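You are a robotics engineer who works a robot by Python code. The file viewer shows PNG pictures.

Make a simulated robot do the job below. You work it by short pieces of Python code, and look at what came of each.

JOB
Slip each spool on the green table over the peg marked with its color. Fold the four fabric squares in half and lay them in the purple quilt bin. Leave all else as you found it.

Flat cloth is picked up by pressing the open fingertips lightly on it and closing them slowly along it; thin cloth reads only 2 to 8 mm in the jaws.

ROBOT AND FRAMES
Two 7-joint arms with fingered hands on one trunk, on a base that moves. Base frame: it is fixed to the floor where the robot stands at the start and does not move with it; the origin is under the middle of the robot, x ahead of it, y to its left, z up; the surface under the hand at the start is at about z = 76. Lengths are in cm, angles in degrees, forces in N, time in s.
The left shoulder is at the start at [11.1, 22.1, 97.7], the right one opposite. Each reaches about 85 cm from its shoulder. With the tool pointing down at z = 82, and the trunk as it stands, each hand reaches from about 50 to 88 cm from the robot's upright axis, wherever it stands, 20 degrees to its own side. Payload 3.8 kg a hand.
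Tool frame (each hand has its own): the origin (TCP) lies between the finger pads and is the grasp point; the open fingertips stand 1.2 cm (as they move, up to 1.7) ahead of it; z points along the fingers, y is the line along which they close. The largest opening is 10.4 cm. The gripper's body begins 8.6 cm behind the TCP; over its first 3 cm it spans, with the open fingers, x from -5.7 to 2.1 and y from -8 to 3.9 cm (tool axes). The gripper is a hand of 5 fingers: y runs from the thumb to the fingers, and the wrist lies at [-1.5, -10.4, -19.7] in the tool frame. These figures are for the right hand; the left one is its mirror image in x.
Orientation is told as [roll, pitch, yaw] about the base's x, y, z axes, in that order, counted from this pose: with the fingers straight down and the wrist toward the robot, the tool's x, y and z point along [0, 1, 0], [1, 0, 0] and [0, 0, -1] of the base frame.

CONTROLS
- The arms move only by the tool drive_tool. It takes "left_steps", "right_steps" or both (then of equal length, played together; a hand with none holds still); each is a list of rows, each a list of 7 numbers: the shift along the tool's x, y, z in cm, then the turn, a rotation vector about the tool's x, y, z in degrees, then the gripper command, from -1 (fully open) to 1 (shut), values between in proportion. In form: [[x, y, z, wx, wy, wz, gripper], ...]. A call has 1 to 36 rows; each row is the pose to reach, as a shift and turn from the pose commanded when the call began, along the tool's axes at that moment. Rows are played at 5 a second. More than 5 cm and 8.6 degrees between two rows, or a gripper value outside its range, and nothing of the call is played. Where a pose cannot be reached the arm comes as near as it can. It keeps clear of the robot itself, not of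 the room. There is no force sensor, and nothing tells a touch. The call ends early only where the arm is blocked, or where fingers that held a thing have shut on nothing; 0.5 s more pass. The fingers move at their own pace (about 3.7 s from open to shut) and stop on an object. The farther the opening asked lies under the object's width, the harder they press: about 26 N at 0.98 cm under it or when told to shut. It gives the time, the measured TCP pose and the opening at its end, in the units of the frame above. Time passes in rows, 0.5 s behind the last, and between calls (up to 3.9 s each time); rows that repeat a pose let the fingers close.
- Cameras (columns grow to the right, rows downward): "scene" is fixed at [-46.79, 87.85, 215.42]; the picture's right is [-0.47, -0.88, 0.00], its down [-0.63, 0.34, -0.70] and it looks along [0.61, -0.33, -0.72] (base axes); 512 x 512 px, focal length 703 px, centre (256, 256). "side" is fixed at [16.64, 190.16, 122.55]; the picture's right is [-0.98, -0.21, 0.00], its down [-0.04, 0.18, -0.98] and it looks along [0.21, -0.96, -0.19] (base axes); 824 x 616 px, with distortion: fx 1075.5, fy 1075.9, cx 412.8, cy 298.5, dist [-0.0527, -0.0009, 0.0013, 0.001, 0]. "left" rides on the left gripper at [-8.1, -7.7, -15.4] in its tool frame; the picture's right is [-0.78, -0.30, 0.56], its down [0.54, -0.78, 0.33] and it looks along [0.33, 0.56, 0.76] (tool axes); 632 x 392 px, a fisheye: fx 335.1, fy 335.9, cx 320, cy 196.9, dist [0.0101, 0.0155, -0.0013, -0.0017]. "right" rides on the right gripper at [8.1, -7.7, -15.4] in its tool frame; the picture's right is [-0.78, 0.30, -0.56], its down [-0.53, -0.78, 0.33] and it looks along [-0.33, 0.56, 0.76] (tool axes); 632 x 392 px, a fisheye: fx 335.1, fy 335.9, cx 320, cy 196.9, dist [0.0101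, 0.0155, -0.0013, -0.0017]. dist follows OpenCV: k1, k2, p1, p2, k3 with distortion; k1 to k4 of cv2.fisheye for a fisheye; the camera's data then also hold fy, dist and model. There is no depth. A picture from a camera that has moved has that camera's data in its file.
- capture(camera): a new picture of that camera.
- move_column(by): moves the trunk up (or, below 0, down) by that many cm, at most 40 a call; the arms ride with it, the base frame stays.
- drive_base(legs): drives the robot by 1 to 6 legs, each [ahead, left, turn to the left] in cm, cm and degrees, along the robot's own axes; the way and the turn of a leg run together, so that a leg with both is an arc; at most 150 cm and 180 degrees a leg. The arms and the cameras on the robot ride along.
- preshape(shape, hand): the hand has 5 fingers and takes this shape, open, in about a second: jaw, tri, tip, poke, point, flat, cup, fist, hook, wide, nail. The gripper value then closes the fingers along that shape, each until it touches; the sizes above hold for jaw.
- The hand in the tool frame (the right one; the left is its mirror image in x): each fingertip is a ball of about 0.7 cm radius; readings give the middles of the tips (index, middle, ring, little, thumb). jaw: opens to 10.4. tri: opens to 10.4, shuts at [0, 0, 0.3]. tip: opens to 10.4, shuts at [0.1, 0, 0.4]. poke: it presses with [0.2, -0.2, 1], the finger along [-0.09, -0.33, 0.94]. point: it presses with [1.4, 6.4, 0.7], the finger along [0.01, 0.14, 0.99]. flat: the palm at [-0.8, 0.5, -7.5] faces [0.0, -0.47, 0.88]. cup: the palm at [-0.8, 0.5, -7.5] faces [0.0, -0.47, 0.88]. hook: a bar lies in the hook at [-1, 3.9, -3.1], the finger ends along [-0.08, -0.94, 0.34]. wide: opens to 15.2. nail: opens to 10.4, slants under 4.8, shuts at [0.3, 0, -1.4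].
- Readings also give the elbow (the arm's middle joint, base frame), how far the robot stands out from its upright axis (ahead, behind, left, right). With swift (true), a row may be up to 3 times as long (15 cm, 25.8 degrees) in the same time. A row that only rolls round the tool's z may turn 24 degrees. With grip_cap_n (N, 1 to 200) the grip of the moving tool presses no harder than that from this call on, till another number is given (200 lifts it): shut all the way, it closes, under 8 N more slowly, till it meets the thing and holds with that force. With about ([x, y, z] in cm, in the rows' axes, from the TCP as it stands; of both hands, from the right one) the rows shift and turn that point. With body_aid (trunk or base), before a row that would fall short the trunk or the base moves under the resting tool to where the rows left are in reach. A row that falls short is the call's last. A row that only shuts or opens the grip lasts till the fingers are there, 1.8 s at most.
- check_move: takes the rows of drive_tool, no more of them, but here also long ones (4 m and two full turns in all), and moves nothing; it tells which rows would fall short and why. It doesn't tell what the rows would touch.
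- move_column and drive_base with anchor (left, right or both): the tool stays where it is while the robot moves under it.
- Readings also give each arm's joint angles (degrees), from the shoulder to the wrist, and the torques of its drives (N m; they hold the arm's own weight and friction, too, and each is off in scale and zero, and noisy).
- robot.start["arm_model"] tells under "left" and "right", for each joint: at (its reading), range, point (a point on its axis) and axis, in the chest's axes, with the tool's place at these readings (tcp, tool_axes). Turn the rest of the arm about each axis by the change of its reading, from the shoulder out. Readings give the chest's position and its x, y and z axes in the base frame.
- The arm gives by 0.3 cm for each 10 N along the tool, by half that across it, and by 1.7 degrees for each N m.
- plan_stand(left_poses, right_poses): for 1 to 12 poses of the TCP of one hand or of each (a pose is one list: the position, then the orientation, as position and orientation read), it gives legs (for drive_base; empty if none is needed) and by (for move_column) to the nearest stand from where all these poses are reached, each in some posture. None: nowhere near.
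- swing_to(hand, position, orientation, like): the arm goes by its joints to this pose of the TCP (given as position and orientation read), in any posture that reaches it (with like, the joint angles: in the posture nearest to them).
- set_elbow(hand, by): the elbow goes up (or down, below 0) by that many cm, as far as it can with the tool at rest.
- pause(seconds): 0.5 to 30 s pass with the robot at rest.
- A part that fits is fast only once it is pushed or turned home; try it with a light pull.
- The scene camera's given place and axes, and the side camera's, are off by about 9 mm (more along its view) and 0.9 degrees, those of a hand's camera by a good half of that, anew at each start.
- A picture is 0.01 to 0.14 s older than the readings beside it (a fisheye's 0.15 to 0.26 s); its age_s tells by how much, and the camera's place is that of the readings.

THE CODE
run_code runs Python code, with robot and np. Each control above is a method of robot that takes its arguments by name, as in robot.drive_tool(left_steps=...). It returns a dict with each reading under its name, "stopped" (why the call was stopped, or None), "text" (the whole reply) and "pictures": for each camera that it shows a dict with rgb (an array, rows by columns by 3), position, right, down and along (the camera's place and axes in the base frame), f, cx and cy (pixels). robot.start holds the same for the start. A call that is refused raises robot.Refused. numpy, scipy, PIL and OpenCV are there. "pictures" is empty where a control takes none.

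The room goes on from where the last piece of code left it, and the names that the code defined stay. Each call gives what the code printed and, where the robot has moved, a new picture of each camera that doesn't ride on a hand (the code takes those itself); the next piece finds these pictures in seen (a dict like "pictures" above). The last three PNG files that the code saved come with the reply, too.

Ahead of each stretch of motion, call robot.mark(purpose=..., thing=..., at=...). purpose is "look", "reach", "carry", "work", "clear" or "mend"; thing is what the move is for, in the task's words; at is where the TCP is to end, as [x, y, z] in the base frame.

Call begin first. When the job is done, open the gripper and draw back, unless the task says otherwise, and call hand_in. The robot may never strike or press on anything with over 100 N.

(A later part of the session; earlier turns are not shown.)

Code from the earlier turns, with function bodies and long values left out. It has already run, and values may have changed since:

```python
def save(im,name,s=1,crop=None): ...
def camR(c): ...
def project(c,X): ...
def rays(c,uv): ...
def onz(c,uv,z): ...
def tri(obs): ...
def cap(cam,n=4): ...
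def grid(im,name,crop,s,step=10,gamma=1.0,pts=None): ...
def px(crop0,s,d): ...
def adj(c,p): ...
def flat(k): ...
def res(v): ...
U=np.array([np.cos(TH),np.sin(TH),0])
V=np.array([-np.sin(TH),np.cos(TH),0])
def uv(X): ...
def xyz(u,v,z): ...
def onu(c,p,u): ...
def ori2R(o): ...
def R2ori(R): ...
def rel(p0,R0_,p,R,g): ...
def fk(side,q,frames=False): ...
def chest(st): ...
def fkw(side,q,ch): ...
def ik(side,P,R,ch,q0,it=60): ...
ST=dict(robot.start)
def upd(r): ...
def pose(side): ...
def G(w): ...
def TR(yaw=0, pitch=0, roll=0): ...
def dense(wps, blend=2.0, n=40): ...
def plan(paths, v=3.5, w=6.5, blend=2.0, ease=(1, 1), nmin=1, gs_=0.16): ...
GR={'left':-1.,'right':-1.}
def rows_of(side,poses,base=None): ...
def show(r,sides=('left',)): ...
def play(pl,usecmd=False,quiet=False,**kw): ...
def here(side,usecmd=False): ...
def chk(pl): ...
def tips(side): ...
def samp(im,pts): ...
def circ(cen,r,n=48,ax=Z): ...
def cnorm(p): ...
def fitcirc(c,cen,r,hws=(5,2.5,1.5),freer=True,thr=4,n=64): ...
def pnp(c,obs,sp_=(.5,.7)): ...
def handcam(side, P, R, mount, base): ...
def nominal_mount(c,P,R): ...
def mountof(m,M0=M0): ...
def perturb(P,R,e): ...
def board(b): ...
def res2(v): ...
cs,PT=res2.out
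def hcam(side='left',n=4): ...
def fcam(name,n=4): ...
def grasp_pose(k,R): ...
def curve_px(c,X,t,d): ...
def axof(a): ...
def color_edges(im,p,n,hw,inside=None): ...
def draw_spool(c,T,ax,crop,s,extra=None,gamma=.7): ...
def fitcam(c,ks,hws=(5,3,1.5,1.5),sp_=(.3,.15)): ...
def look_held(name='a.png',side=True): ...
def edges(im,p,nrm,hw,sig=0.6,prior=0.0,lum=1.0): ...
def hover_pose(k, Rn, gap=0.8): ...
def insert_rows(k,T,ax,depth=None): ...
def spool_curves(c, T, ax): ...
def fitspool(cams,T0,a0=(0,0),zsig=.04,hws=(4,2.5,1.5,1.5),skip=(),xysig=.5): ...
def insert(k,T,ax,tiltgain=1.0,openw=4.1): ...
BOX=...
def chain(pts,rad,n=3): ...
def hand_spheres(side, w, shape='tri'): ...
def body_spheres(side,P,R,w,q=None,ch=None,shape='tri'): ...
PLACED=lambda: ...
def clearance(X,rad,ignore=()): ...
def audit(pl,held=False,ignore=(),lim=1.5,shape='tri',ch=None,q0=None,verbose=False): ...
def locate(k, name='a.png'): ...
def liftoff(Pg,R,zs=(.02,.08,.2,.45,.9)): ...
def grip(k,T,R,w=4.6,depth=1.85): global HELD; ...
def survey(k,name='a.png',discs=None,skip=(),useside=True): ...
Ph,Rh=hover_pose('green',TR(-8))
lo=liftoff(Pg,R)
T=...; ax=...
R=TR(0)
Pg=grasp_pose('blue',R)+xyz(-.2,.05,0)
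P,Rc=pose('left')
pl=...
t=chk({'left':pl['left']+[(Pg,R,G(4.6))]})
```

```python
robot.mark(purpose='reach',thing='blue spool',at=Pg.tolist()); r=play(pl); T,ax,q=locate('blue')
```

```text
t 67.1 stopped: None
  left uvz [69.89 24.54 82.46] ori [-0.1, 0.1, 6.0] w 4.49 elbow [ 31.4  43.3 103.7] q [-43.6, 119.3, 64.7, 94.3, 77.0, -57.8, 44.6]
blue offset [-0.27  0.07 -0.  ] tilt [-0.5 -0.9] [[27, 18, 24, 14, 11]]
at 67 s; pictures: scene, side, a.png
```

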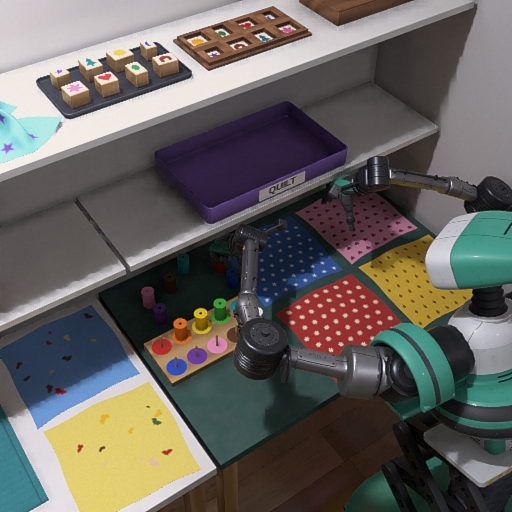

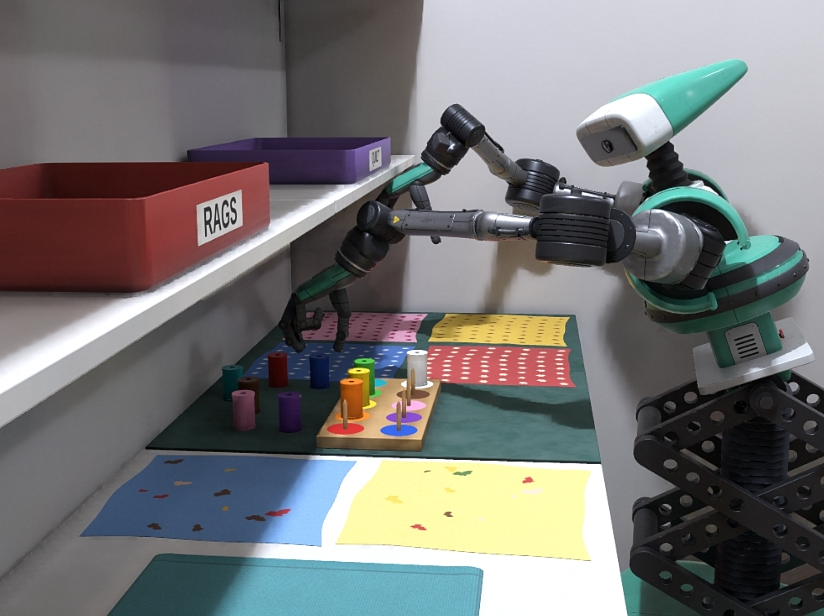

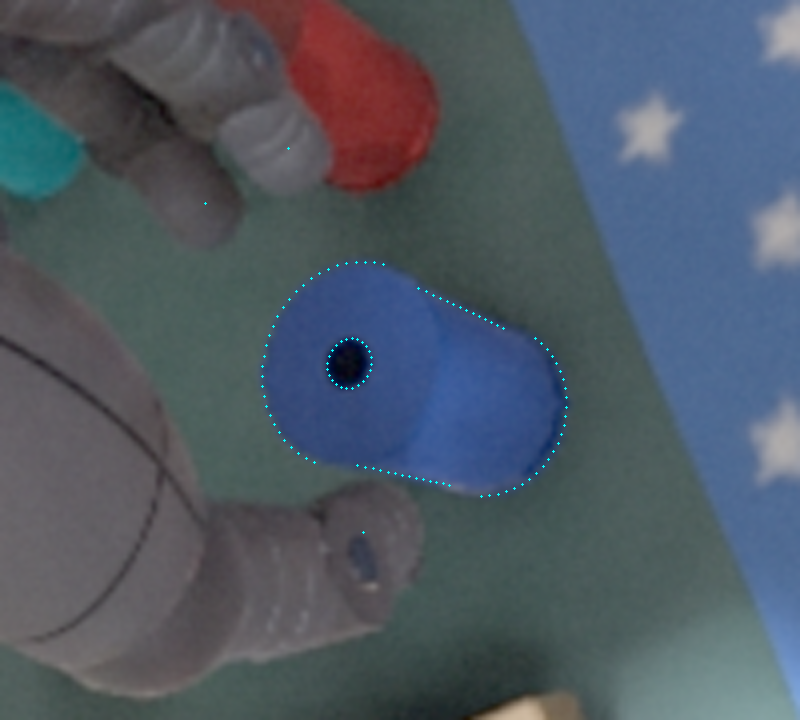

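```python
R=TR(0); Pg=grip('blue',T,R,w=4.3)
ARMC=xyz(.12,-.03,0)
Ph,Rh=hover_pose('blue',TR(0))
lo=liftoff(Pg,R)
pl=plan({'left':[lo[-1],(xyz(68.2,25.5,82),TR(0,3),1.),(xyz(64.6,28.5,87.3),TR(0,6),1.),(Ph+[0,0,1.6]+U*1-V*3,TR(0,1),1.),(Ph,Rh,1.)]},v=[2,2.5,3.5,2],blend=[0,1,2,1.5,0]); pl['left']=lo+pl['left']
audit(pl,held=True,ignore=('s_blue','table'),lim=3); t=chk(pl); print(t)
```

```text
t 70.0 stopped: None
  left uvz [69.83 24.66 78.94] ori [-0.1, 0.0, 6.0] w 2.39 elbow [ 31.5  43.3 102.8] q [-46.1, 119.0, 62.3, 95.1, 73.8, -53.7, 47.3]
left 19 rows; ik err 0.0 q end [-29.  74.  71. 100.  83. -75.   0.] near: {'board': (2.5, 6), 's_red': (1.4, 0), 'p_orange': (1.8, 14), 'p_yellow': (1.4, 12), 'p_green': (1.4, 11), 'peg_teal': (2.7, 9), 'peg_blue': (1.3, 17), 'peg_purple': (2.3, 16)}
every row is in reach
at 70 s; pictures: scene, side
```

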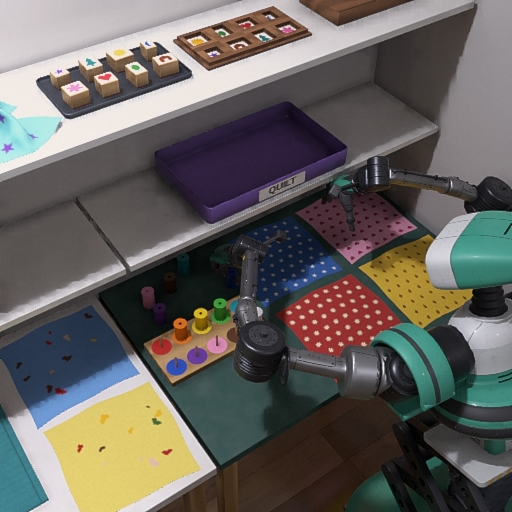

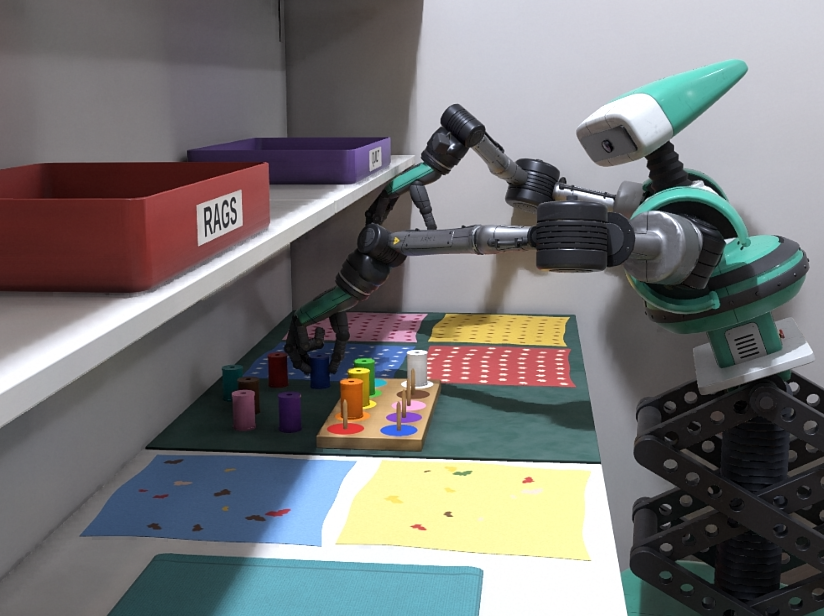

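```python
robot.mark(purpose='carry',thing='blue spool',at=(Ph-[0,0,4.8]).tolist())
r=play(pl,usecmd=True)
if not r['stopped']: T,ax=survey('blue')
```

```text
t 74.3 stopped: None
  left uvz [53.88 50.98 85.56] ori [0.2, -0.1, 6.0] w 2.24 elbow [12.7 49.8 93.6] q [-30.8, 73.8, 73.2, 100.7, 82.8, -74.4, 0.7]
cam corr [0.09 0.04 0.1 ] [-0.07 -0.   -0.04] {'red': 36, 'orange': 34, 'yellow': 35, 'green': 35, 'teal': 45, 'blue': 37, 'purple': 44, 'pink': 29, 'brown': 46, 'white': 13}
 hand only: bottom-peg [-0.04  0.12  4.79] tilt [-0.6 -1.7] [[10, 24, 18, 11, 4]]
 both     : bottom-peg [-0.03  0.14  4.74] tilt [-0.3 -1.5] [[12, 24, 16, 11, 4], [28, 0, 25, 11, 8]] moved in hand [ 0.04  0.08 -0.16]
at 74 s; pictures: scene, side, a.png
```

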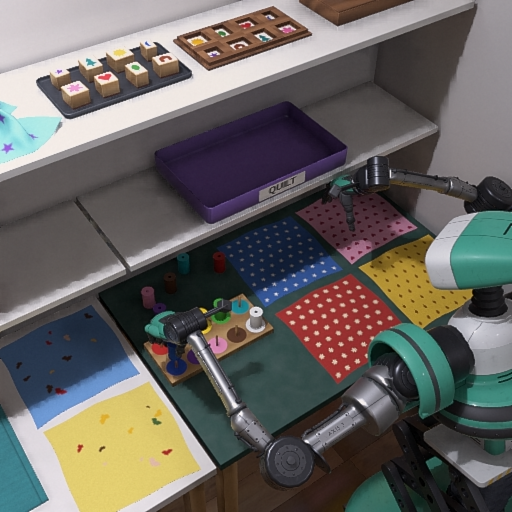

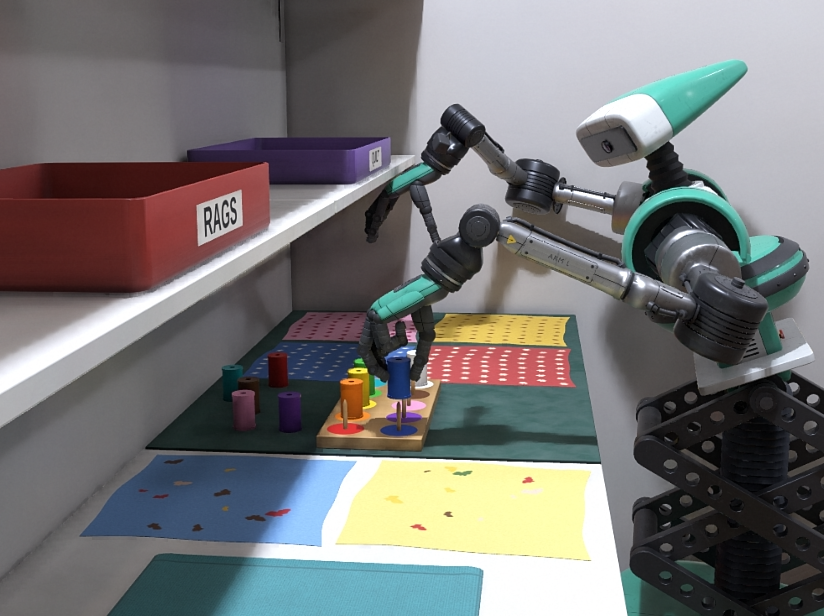

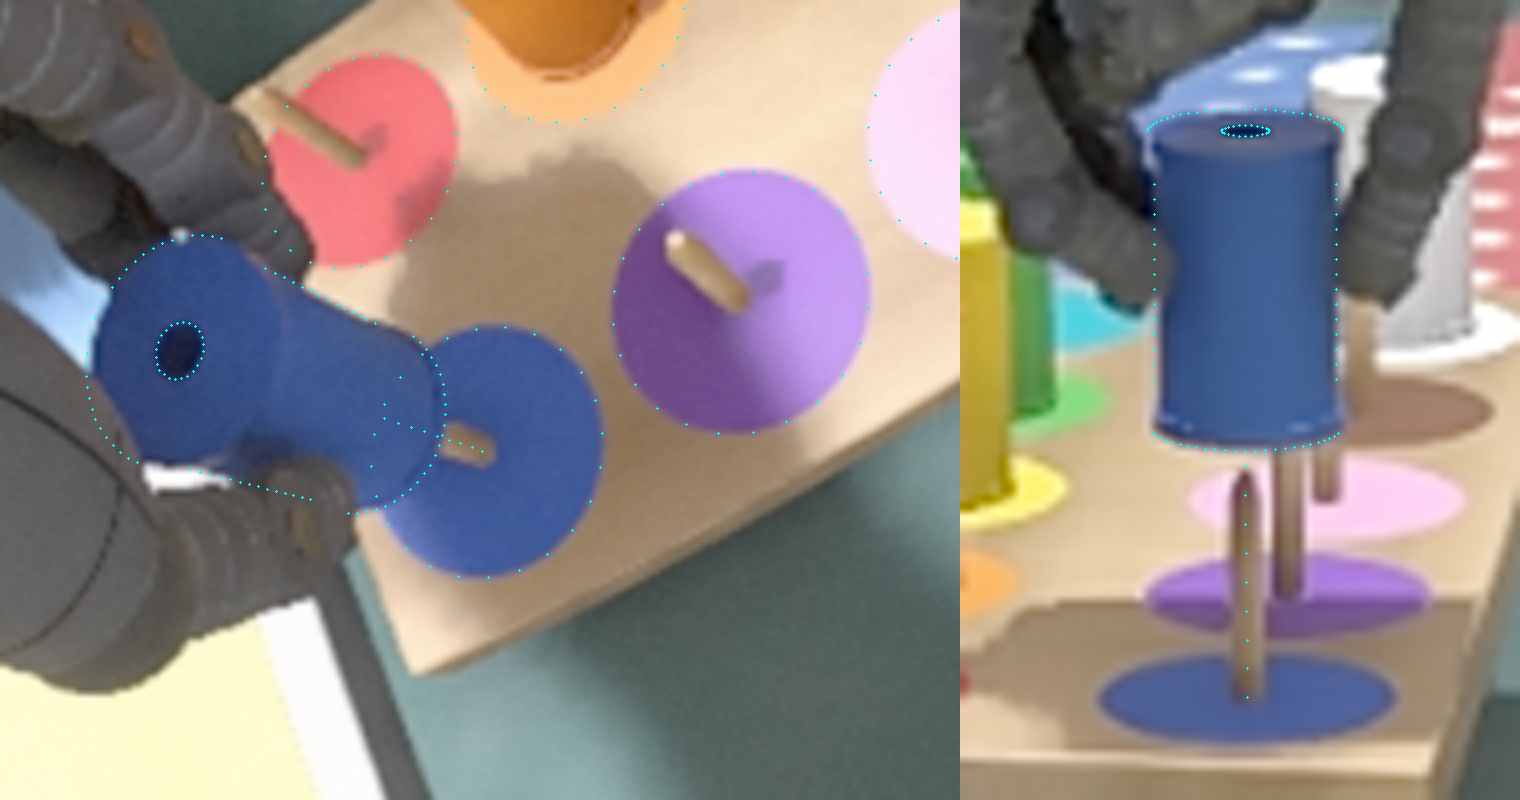

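```python
r=insert('blue',T,ax,.6)
def reach_back(k,yaw=0,via=None,w=4.5):
    R=TR(yaw); Pg=grasp_pose(k,R)+xyz(-.22,.05,0); P,Rc=pose('left'); g=uv(Pg); p=uv(P)
    vv=via if via is not None else p[1]+(g[1]-p[1])*min(1,(66-p[0])/(g[0]-p[0]))
    wp=[here('left'),(np.r_[P[:2],85.4],Rc,G(4.2)),(xyz(65.5,vv,84.9),R,G(w))]
    if g[0]>72: wp+=[(xyz(69.8,vv+(g[1]-vv)*4.3/(g[0]-65.5),82.6),R,G(w))]
    wp+=[(np.r_[Pg[:2],82.5],R,G(w))]
    pl=plan({'left':wp},v=[2.2,3.2,2.2,2.8][:len(wp)-1],blend=[0,1.5,1.5,1.5,0][:len(wp)])
    t=chk({'left':pl['left']+[(Pg,R,G(w))]}); print(t); audit({'left':pl['left']+[(Pg,R,G(4.2))]},lim=2.5)
    robot.mark(purpose='reach',thing=k+' spool',at=Pg.tolist())
    return pl,R
pl,R=reach_back('purple',0)
```

```text
t 76.6 stopped: None
  left uvz [53.93 50.95 80.88] ori [-1.0, 0.1, 6.1] w 2.25 elbow [11.7 49.7 92.6] q [-31.8, 71.3, 67.5, 101.3, 82.2, -68.0, 0.1]
short of the goal by 0.01
every row is in reach
left 10 rows; ik err 0.0 q end [-44. 106.  59.  73.  96. -49.   4.] near: {'shelf': (2.0, 7), 'table': (2.1, 9), 'board': (1.8, 9), 'p_orange': (1.2, 6), 'p_blue': (0.4, 1), 's_purple': (0.4, 9), 's_pink': (0.8, 9)}
at 78 s; pictures: scene, side, b.png
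```

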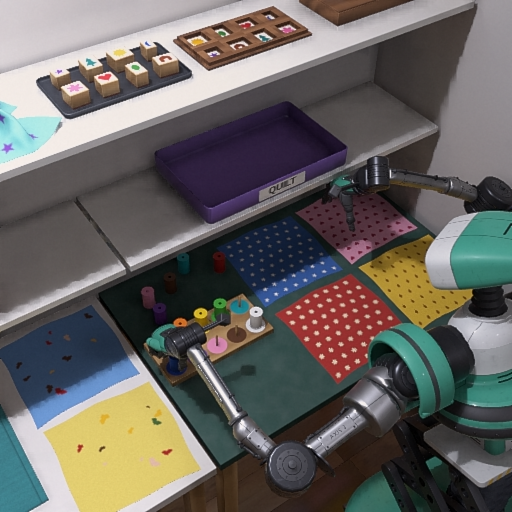

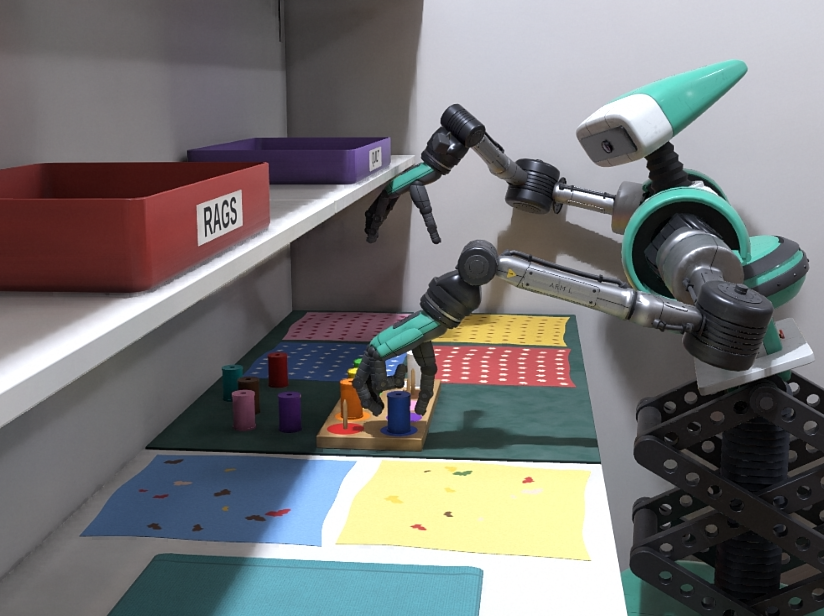

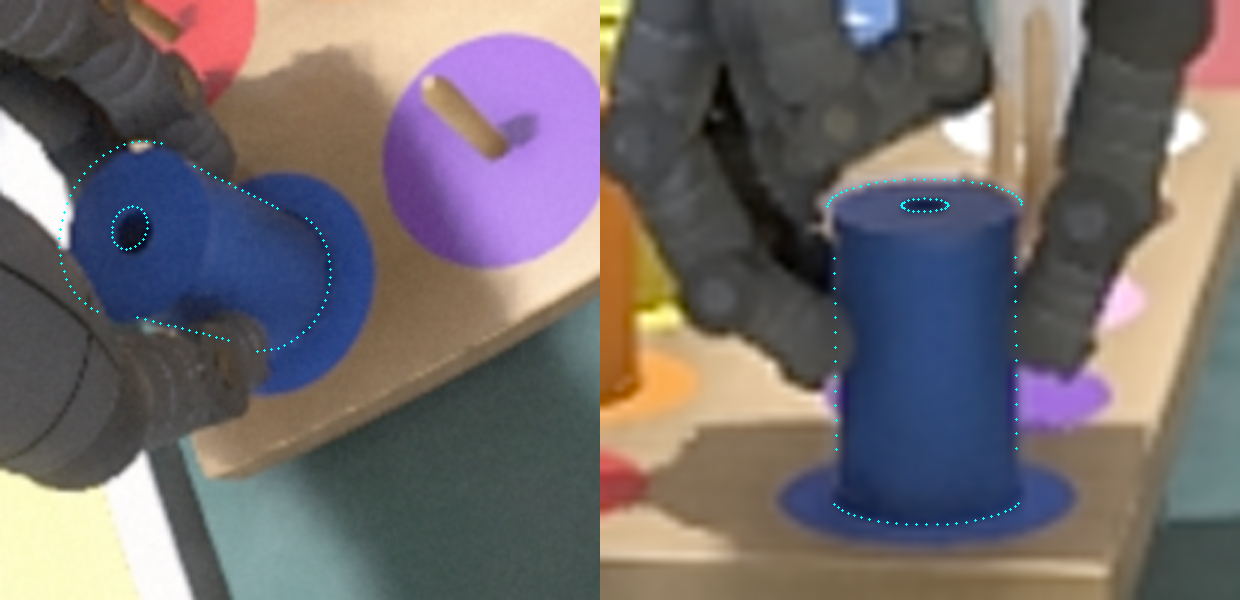

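```python
def carry_back(k,Pg,R,yaw=0,vexit=None):
    Ph,Rh=hover_pose(k,TR(yaw)); lo=liftoff(Pg,R); g=uv(Pg); h=uv(Ph)
    ve=vexit if vexit is not None else g[1]+(h[1]-g[1])*(g[0]-68.6)/(g[0]-h[0])
    ve2=ve+(h[1]-ve)*3.4/(68.6-h[0])*(1 if vexit is None else .6)
    d=Ph-xyz(65.2,ve2,h[2]); d/=np.linalg.norm(d)
    wp=[lo[-1],(xyz(68.6,ve,81.8),TR(0,3),1.),(xyz(65.2,ve2,87.4),TR(0,6),1.),(Ph+[0,0,1.8]-d*1.5,TR(yaw,1),1.),(Ph,Rh,1.)]
    pl=plan({'left':wp},v=[2.4,2.4,3.2,1.8],blend=[0,1.2,1.5,1.2,0]); pl['left']=lo+pl['left']
    audit(pl,held=True,ignore=('s_'+k,'table'),lim=2.5); t=chk(pl); print(t)
    robot.mark(purpose='carry',thing=k+' spool',at=(Ph-[0,0,4.8]).tolist())
    return pl
def fetch(k,pl,R,w=4.2,**kw):
    r=play(pl)
    if r['stopped']: return None
    T,ax,q=locate(k,'c.png')
    if np.linalg.norm(T-PT['s_'+k])>.6 or sum(q[0])<55: print('check the picture'); return None
    Pg=grip(k,T,R,w=w)
    if not 2.1<ST['left_grip_width']<2.7: print('odd width'); return None
    pl=carry_back(k,Pg,R,**kw); r=play(pl,usecmd=True)
    if r['stopped']: return None
    return survey(k)
out=fetch('purple',pl,R)
```

```text
t 80.6 stopped: None
  left uvz [69.64 46.42 82.5 ] ori [0.2, 0.1, 6.0] w 4.35 elbow [ 26.2  46.9 101.4] q [-39.5, 106.4, 60.0, 73.1, 95.3, -53.9, 4.2]
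purple offset [-0.25 -0.02 -0.01] tilt [-0.7 -1.3] [[26, 20, 19, 6, 12]]
t 83.1 stopped: None
  left uvz [69.7  46.65 78.89] ori [0.2, 0.0, 6.0] w 2.49 elbow [ 26.4  47.  100.7] q [-42.6, 106.1, 58.0, 73.5, 95.8, -48.8, 4.3]
left 15 rows; ik err 0.0 q end [-26.  74.  69. 110.  79. -76.  11.] near: {'p_orange': (1.2, 9), 'p_blue': (2.4, 14), 'peg_purple': (1.4, 14), 's_pink': (1.2, 0)}
every row is in reach
t 86.6 stopped: None
  left uvz [53.96 45.43 85.48] ori [-0.2, 0.0, 6.0] w 2.45 elbow [12.8 49.8 93.6] q [-29.9, 73.9, 70.8, 109.8, 79.9, -74.6, 10.6]
cam corr [0.15 0.07 0.1 ] [ 0.15  0.05 -0.09] {'red': 3, 'orange': 26, 'yellow': 31, 'green': 35, 'teal': 46, 'blue': 25, 'purple': 35, 'pink': 36, 'brown': 42, 'white': 26}
 hand only: bottom-peg [0.17 0.2  4.76] tilt [-0.   0.5] [[13, 24, 16, 13, 6]]
 both     : bottom-peg [0.15 0.19 4.77] tilt [0.1 0.4] [[14, 24, 16, 13, 6], [16, 0, 23, 8, 7]] moved in hand [ 0.11  0.06 -0.07]
at 87 s; pictures: scene, side, c.png, a.png
```

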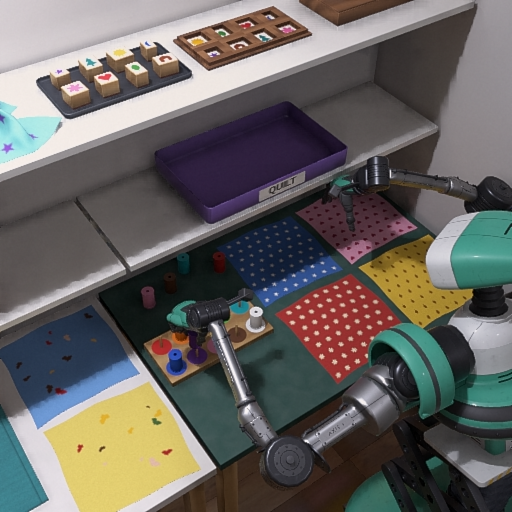

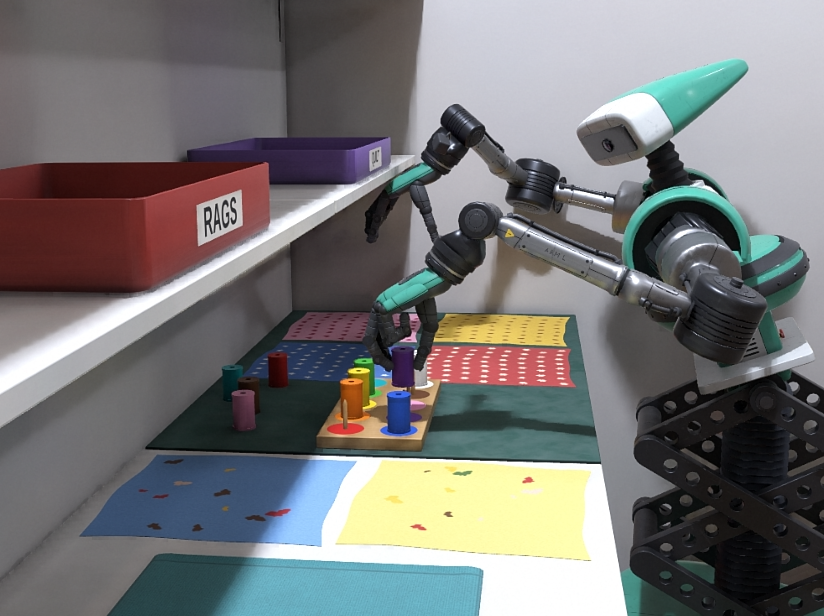

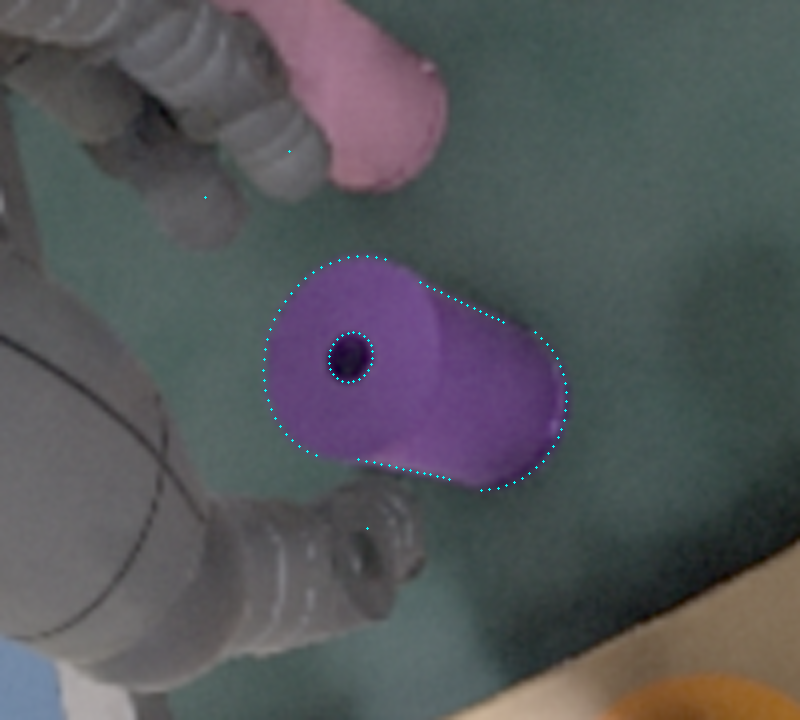

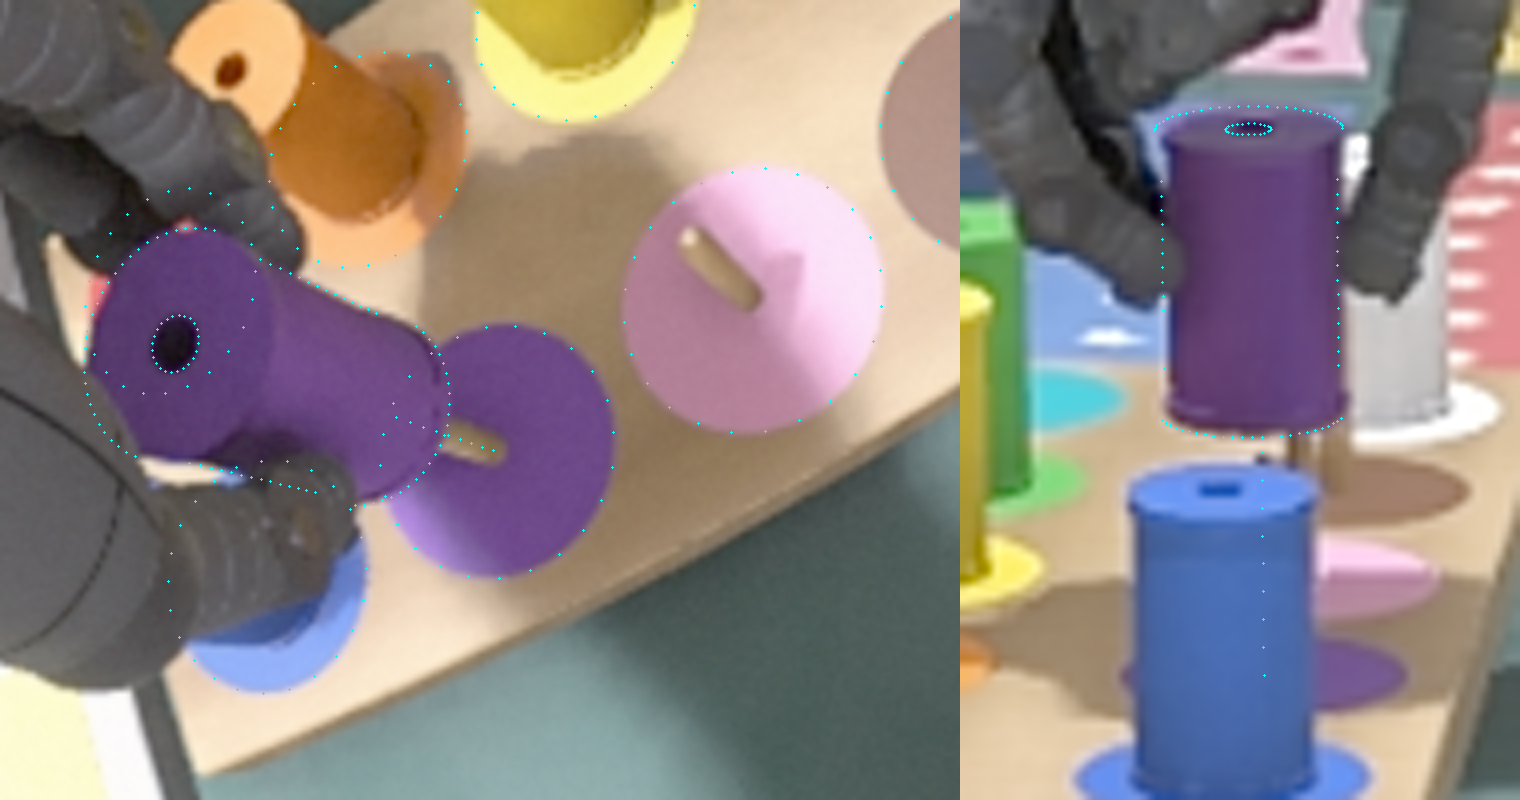

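```python
T,ax=out; r=insert('purple',T,ax,.6,openw=3.8)
BOX['bracket']=((61,87.5),(51.5,53.5),(106.3,107))
def reach_back(k,yaw=0,via=None,w=4.8):
    R=TR(yaw); Pg=grasp_pose(k,R)+xyz(-.25,.02,0); P,Rc=pose('left'); g=uv(Pg); p=uv(P)
    vv=via if via is not None else p[1]+(g[1]-p[1])*min(1,(66-p[0])/(g[0]-p[0]))
    wp=[here('left'),(np.r_[P[:2],85.6],Rc,GR['left']),(xyz(65.5,vv,85.0),R,G(w)),(xyz(69.4,vv+(g[1]-vv)*3.9/(g[0]-65.5),82.3),R,G(w)),(np.r_[Pg[:2],82.3],R,G(w))]
    pl=plan({'left':wp},v=[2.2,3.2,2.2,2.8],blend=[0,1.3,1.3,1.0,0])
    t=chk({'left':pl['left']+[(Pg,R,G(w))]}); print(t); audit({'left':pl['left']+[(Pg,R,G(4.4))]},lim=2.5)
    robot.mark(purpose='reach',thing=k+' spool',at=Pg.tolist())
    return pl,R
pl,R=reach_back('pink',10)
```

```text
t 88.7 stopped: None
  left uvz [53.89 45.28 80.76] ori [0.2, -0.2, 6.0] w 2.45 elbow [11.5 49.7 92.5] q [-31.5, 70.8, 65.3, 112.0, 76.2, -68.1, 11.0]
short of the goal by 0.0
every row is in reach
left 13 rows; ik err 0.0 q end [-53. 122.  61.  53.  99. -47.  12.] near: {'shelf': (1.9, 8), 'table': (2.1, 12), 'p_orange': (0.8, 7), 'p_blue': (1.8, 0), 'p_purple': (0.2, 0), 's_pink': (0.5, 12)}
at 90 s; pictures: scene, side, b.png
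```

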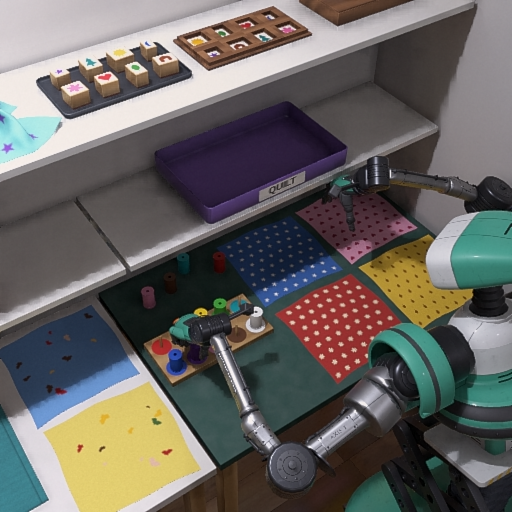

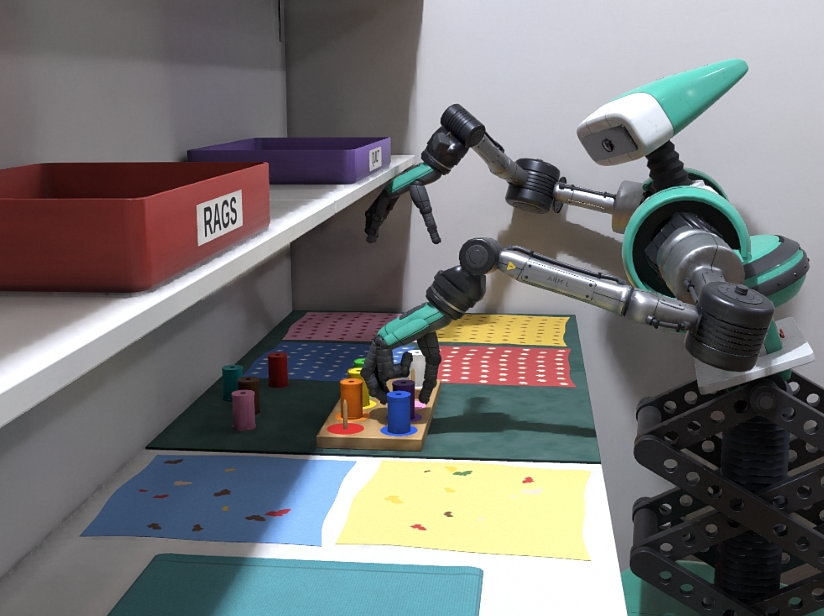

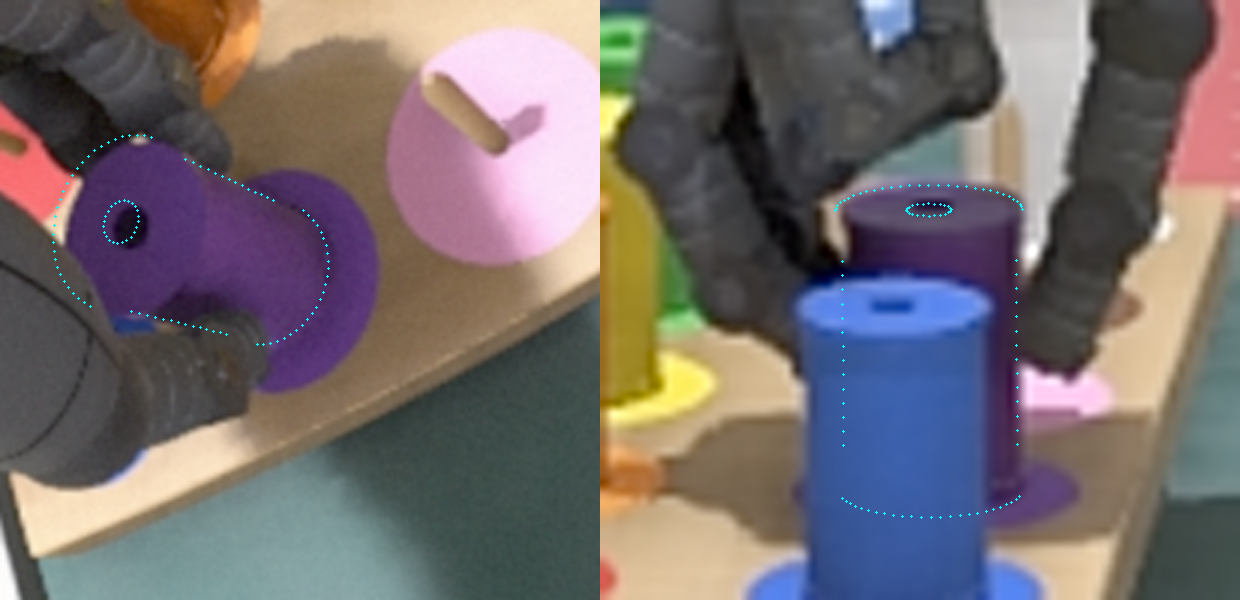

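```python
ARMC=xyz(.15,.1,0)
out=fetch('pink',pl,R,w=4.4)
```

```text
t 93.0 stopped: None
  left uvz [76.24 46.24 82.09] ori [0.0, 0.3, 15.8] w 4.68 elbow [ 33.   42.2 102.2] q [-50.4, 122.2, 64.5, 52.7, 97.3, -52.1, 10.5]
pink offset [ 0.03  0.04 -0.  ] tilt [-0.8 -1.8] [[31, 19, 20, 9, 13]]
t 95.8 stopped: None
  left uvz [76.48 46.35 79.07] ori [0.1, 0.1, 15.9] w 2.39 elbow [ 33.3  42.1 101.2] q [-53.8, 122.5, 63.8, 52.1, 98.1, -48.2, 10.6]
left 17 rows; ik err 0.0 q end [-31.  76.  70. 118.  77. -75.  22.] near: {'p_orange': (1.6, 12), 'p_yellow': (1.5, 12), 'p_purple': (2.4, 15), 'peg_pink': (1.4, 16)}
every row is in reach
t 99.7 stopped: None
  left uvz [53.82 39.49 85.59] ori [0.1, -0.2, 6.2] w 2.34 elbow [13.6 50.  94.3] q [-32.1, 76.2, 71.7, 118.7, 77.1, -74.9, 22.1]
cam corr [ 0.21 -0.01  0.15] [ 0.03  0.01 -0.01] {'red': 6, 'orange': 8, 'yellow': 31, 'green': 34, 'teal': 46, 'blue': 19, 'purple': 21, 'pink': 29, 'brown': 40, 'white': 28}
 hand only: bottom-peg [ 0.01 -0.1   4.93] tilt [-0.6  0.1] [[16, 24, 19, 13, 3]]
 both     : bottom-peg [ 0.04 -0.06  4.79] tilt [-0.   0.6] [[18, 24, 21, 11, 3], [14, 0, 19, 8, 8]] moved in hand [ 0.09  0.17 -0.2 ]
at 100 s; pictures: scene, side, c.png, a.png
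```

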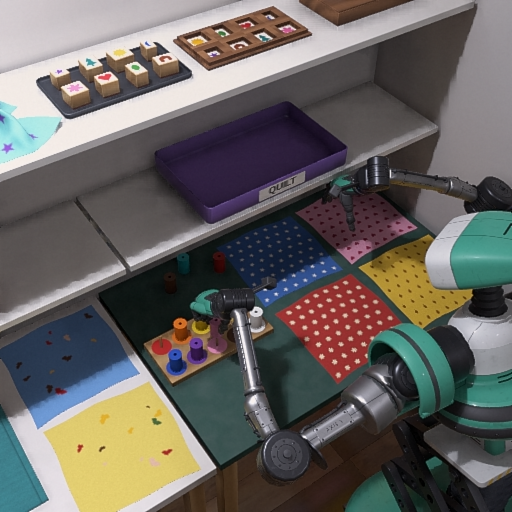

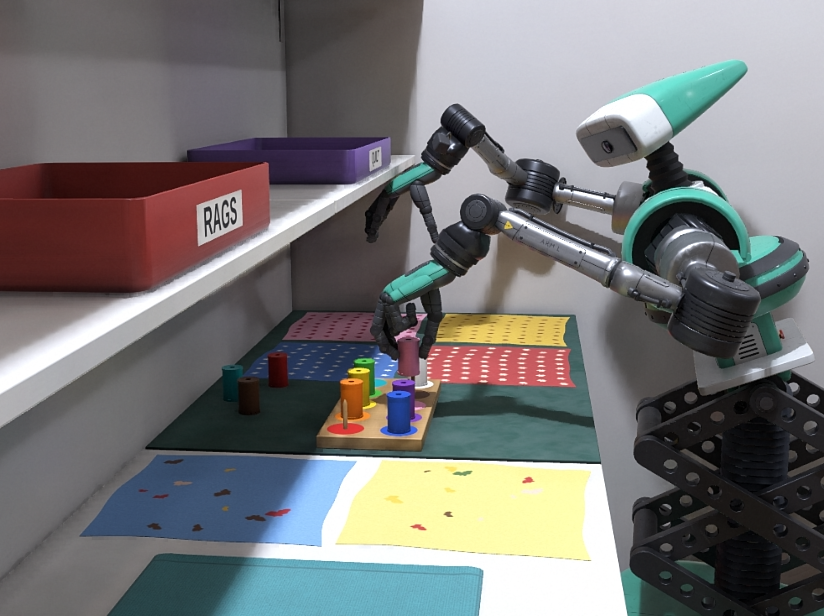

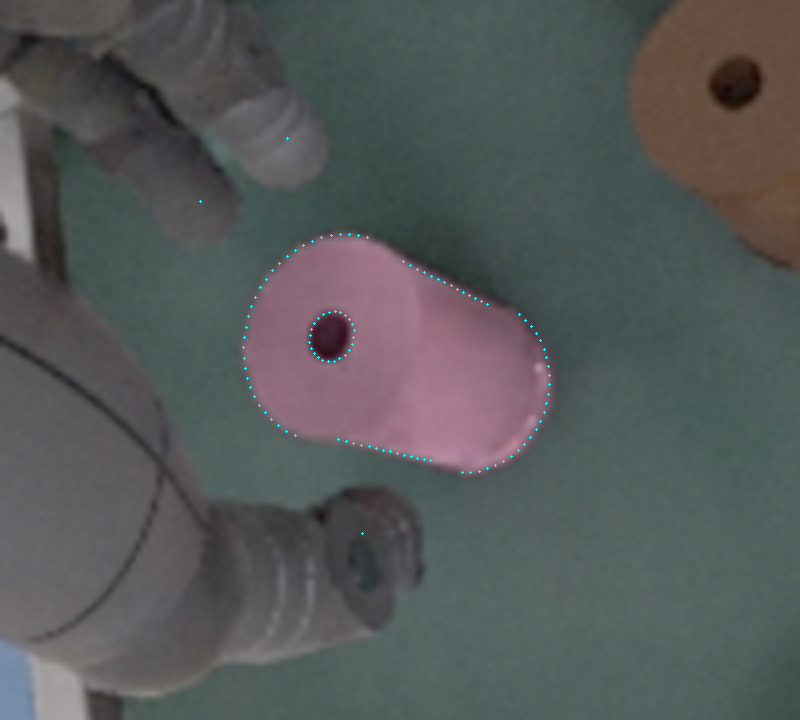

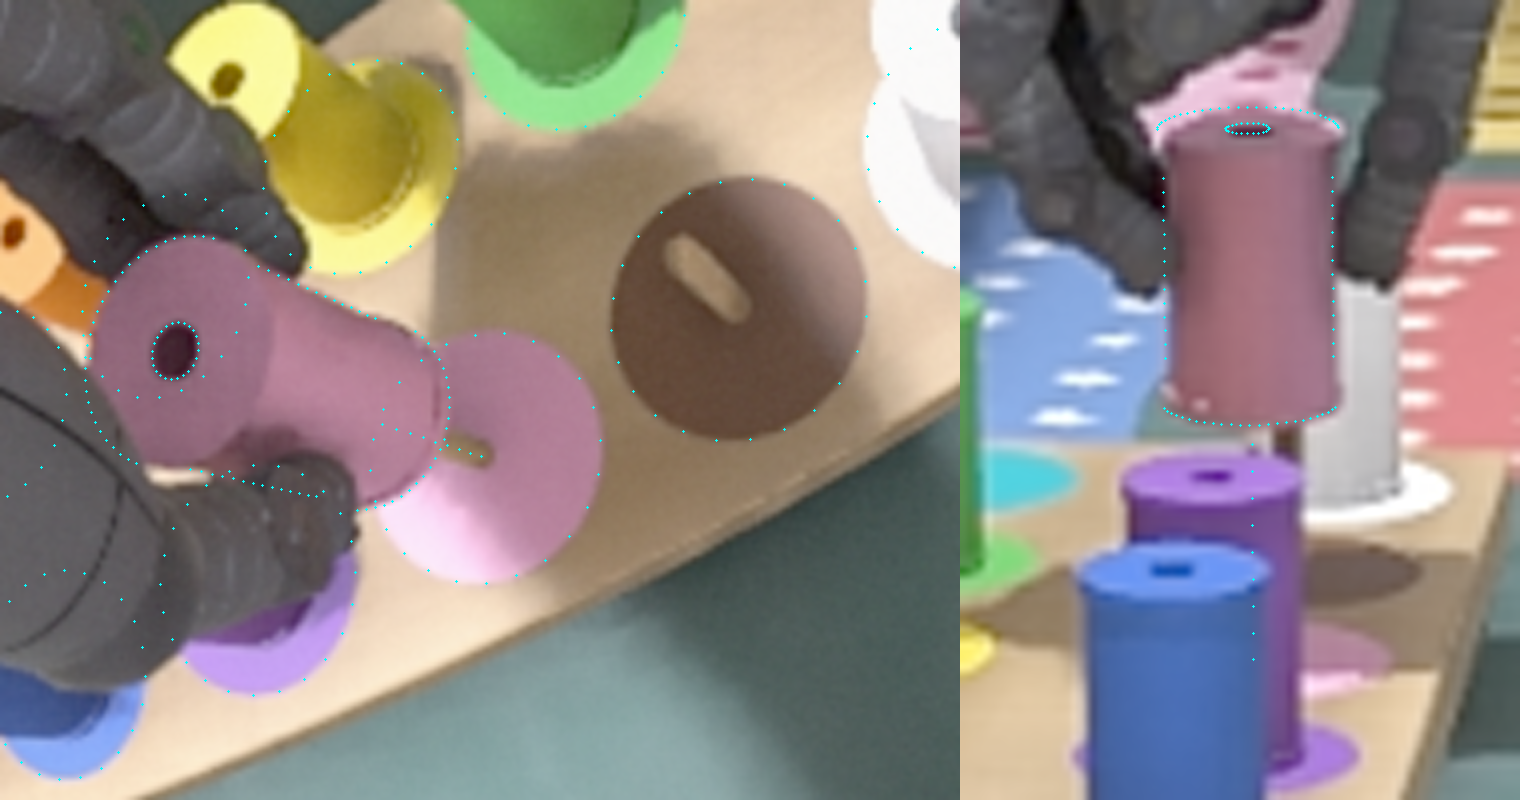

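```python
def reach_back(k,yaw=0,via=None,w=4.8):
    R=TR(yaw); Pg=grasp_pose(k,R)+xyz(-.15,.02,0); P,Rc=pose('left'); g=uv(Pg); p=uv(P)
    vv=via if via is not None else p[1]+(g[1]-p[1])*min(1,(66-p[0])/(g[0]-p[0]))
    wp=[here('left'),(np.r_[P[:2],85.6],Rc,GR['left']),(xyz(65.5,vv,85.2),R,G(w)),(xyz(69.4,vv+(g[1]-vv)*3.9/(g[0]-65.5),82.4),R,G(w)),(np.r_[Pg[:2],82.5],R,G(w))]
    pl=plan({'left':wp},v=[2.2,3.2,2.2,2.8],blend=[0,1.3,1.3,1.0,0])
    t=chk({'left':pl['left']+[(Pg,R,G(w))]}); print(t); audit({'left':pl['left']+[(Pg,R,G(4.4))]},lim=2.5)
    robot.mark(purpose='reach',thing=k+' spool',at=Pg.tolist())
    return (pl if t.startswith('every') else None),R
T,ax=out; r=insert('pink',T,ax,.5,openw=3.8)
if not r['stopped']:
    pl,R=reach_back('brown',0)
    out=fetch('brown',pl,R,w=4.4)
```

```text
t 102.0 stopped: None
  left uvz [53.8  39.56 80.87] ori [0.1, -0.2, 6.2] w 2.37 elbow [12.4 49.9 93.3] q [-34.2, 73.4, 66.2, 120.2, 72.9, -68.5, 22.5]
short of the goal by 0.02
every row is in reach
left 13 rows; ik err 0.0 q end [-54. 125.  64.  57. 100. -47.   8.] near: {'shelf': (1.8, 9), 'table': (2.1, 12), 'p_yellow': (0.8, 6), 'p_purple': (1.9, 0), 'p_pink': (0.1, 0), 's_brown': (0.6, 12)}
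t 106.4 stopped: None
  left uvz [77.57 39.02 82.36] ori [0.2, 0.2, 5.8] w 4.63 elbow [ 34.3  40.9 102.4] q [-50.6, 125.6, 65.9, 56.7, 99.3, -51.7, 7.1]
brown offset [-0.2   0.08 -0.02] tilt [-1.  -1.2] [[25, 18, 20, 12, 10]]
t 109.0 stopped: None
  left uvz [77.53 39.33 79.  ] ori [0.2, 0.1, 5.8] w 2.51 elbow [ 34.2  41.2 101.3] q [-53.6, 124.9, 64.8, 57.3, 99.5, -47.5, 7.4]
left 18 rows; ik err 0.0 q end [-28.  81.  67. 124.  75. -76.  33.] near: {'p_yellow': (1.8, 13), 'p_green': (1.5, 13), 'peg_brown': (1.4, 17), 'p_white': (2.3, 17)}
every row is in reach
t 113.0 stopped: None
  left uvz [53.91 33.87 85.6 ] ori [-0.1, -0.1, 6.4] w 2.46 elbow [15.7 49.9 95. ] q [-24.6, 80.3, 63.4, 124.6, 74.2, -76.6, 32.9]
cam corr [ 0.3  -0.01  0.17] [-0.01 -0.1   0.01] {'red': 0, 'orange': 4, 'yellow': 6, 'green': 28, 'teal': 46, 'blue': 22, 'purple': 20, 'pink': 24, 'brown': 34, 'white': 32}
 hand only: bottom-peg [0.27 0.03 4.92] tilt [ 0.1 -2.6] [[15, 24, 18, 11, 7]]
 both     : bottom-peg [0.29 0.05 4.83] tilt [ 0.5 -2.3] [[22, 24, 18, 12, 6], [21, 0, 20, 4, 2]] moved in hand [ 0.2  -0.05 -0.2 ]
at 113 s; pictures: scene, side, b.png, c.png, a.png
```

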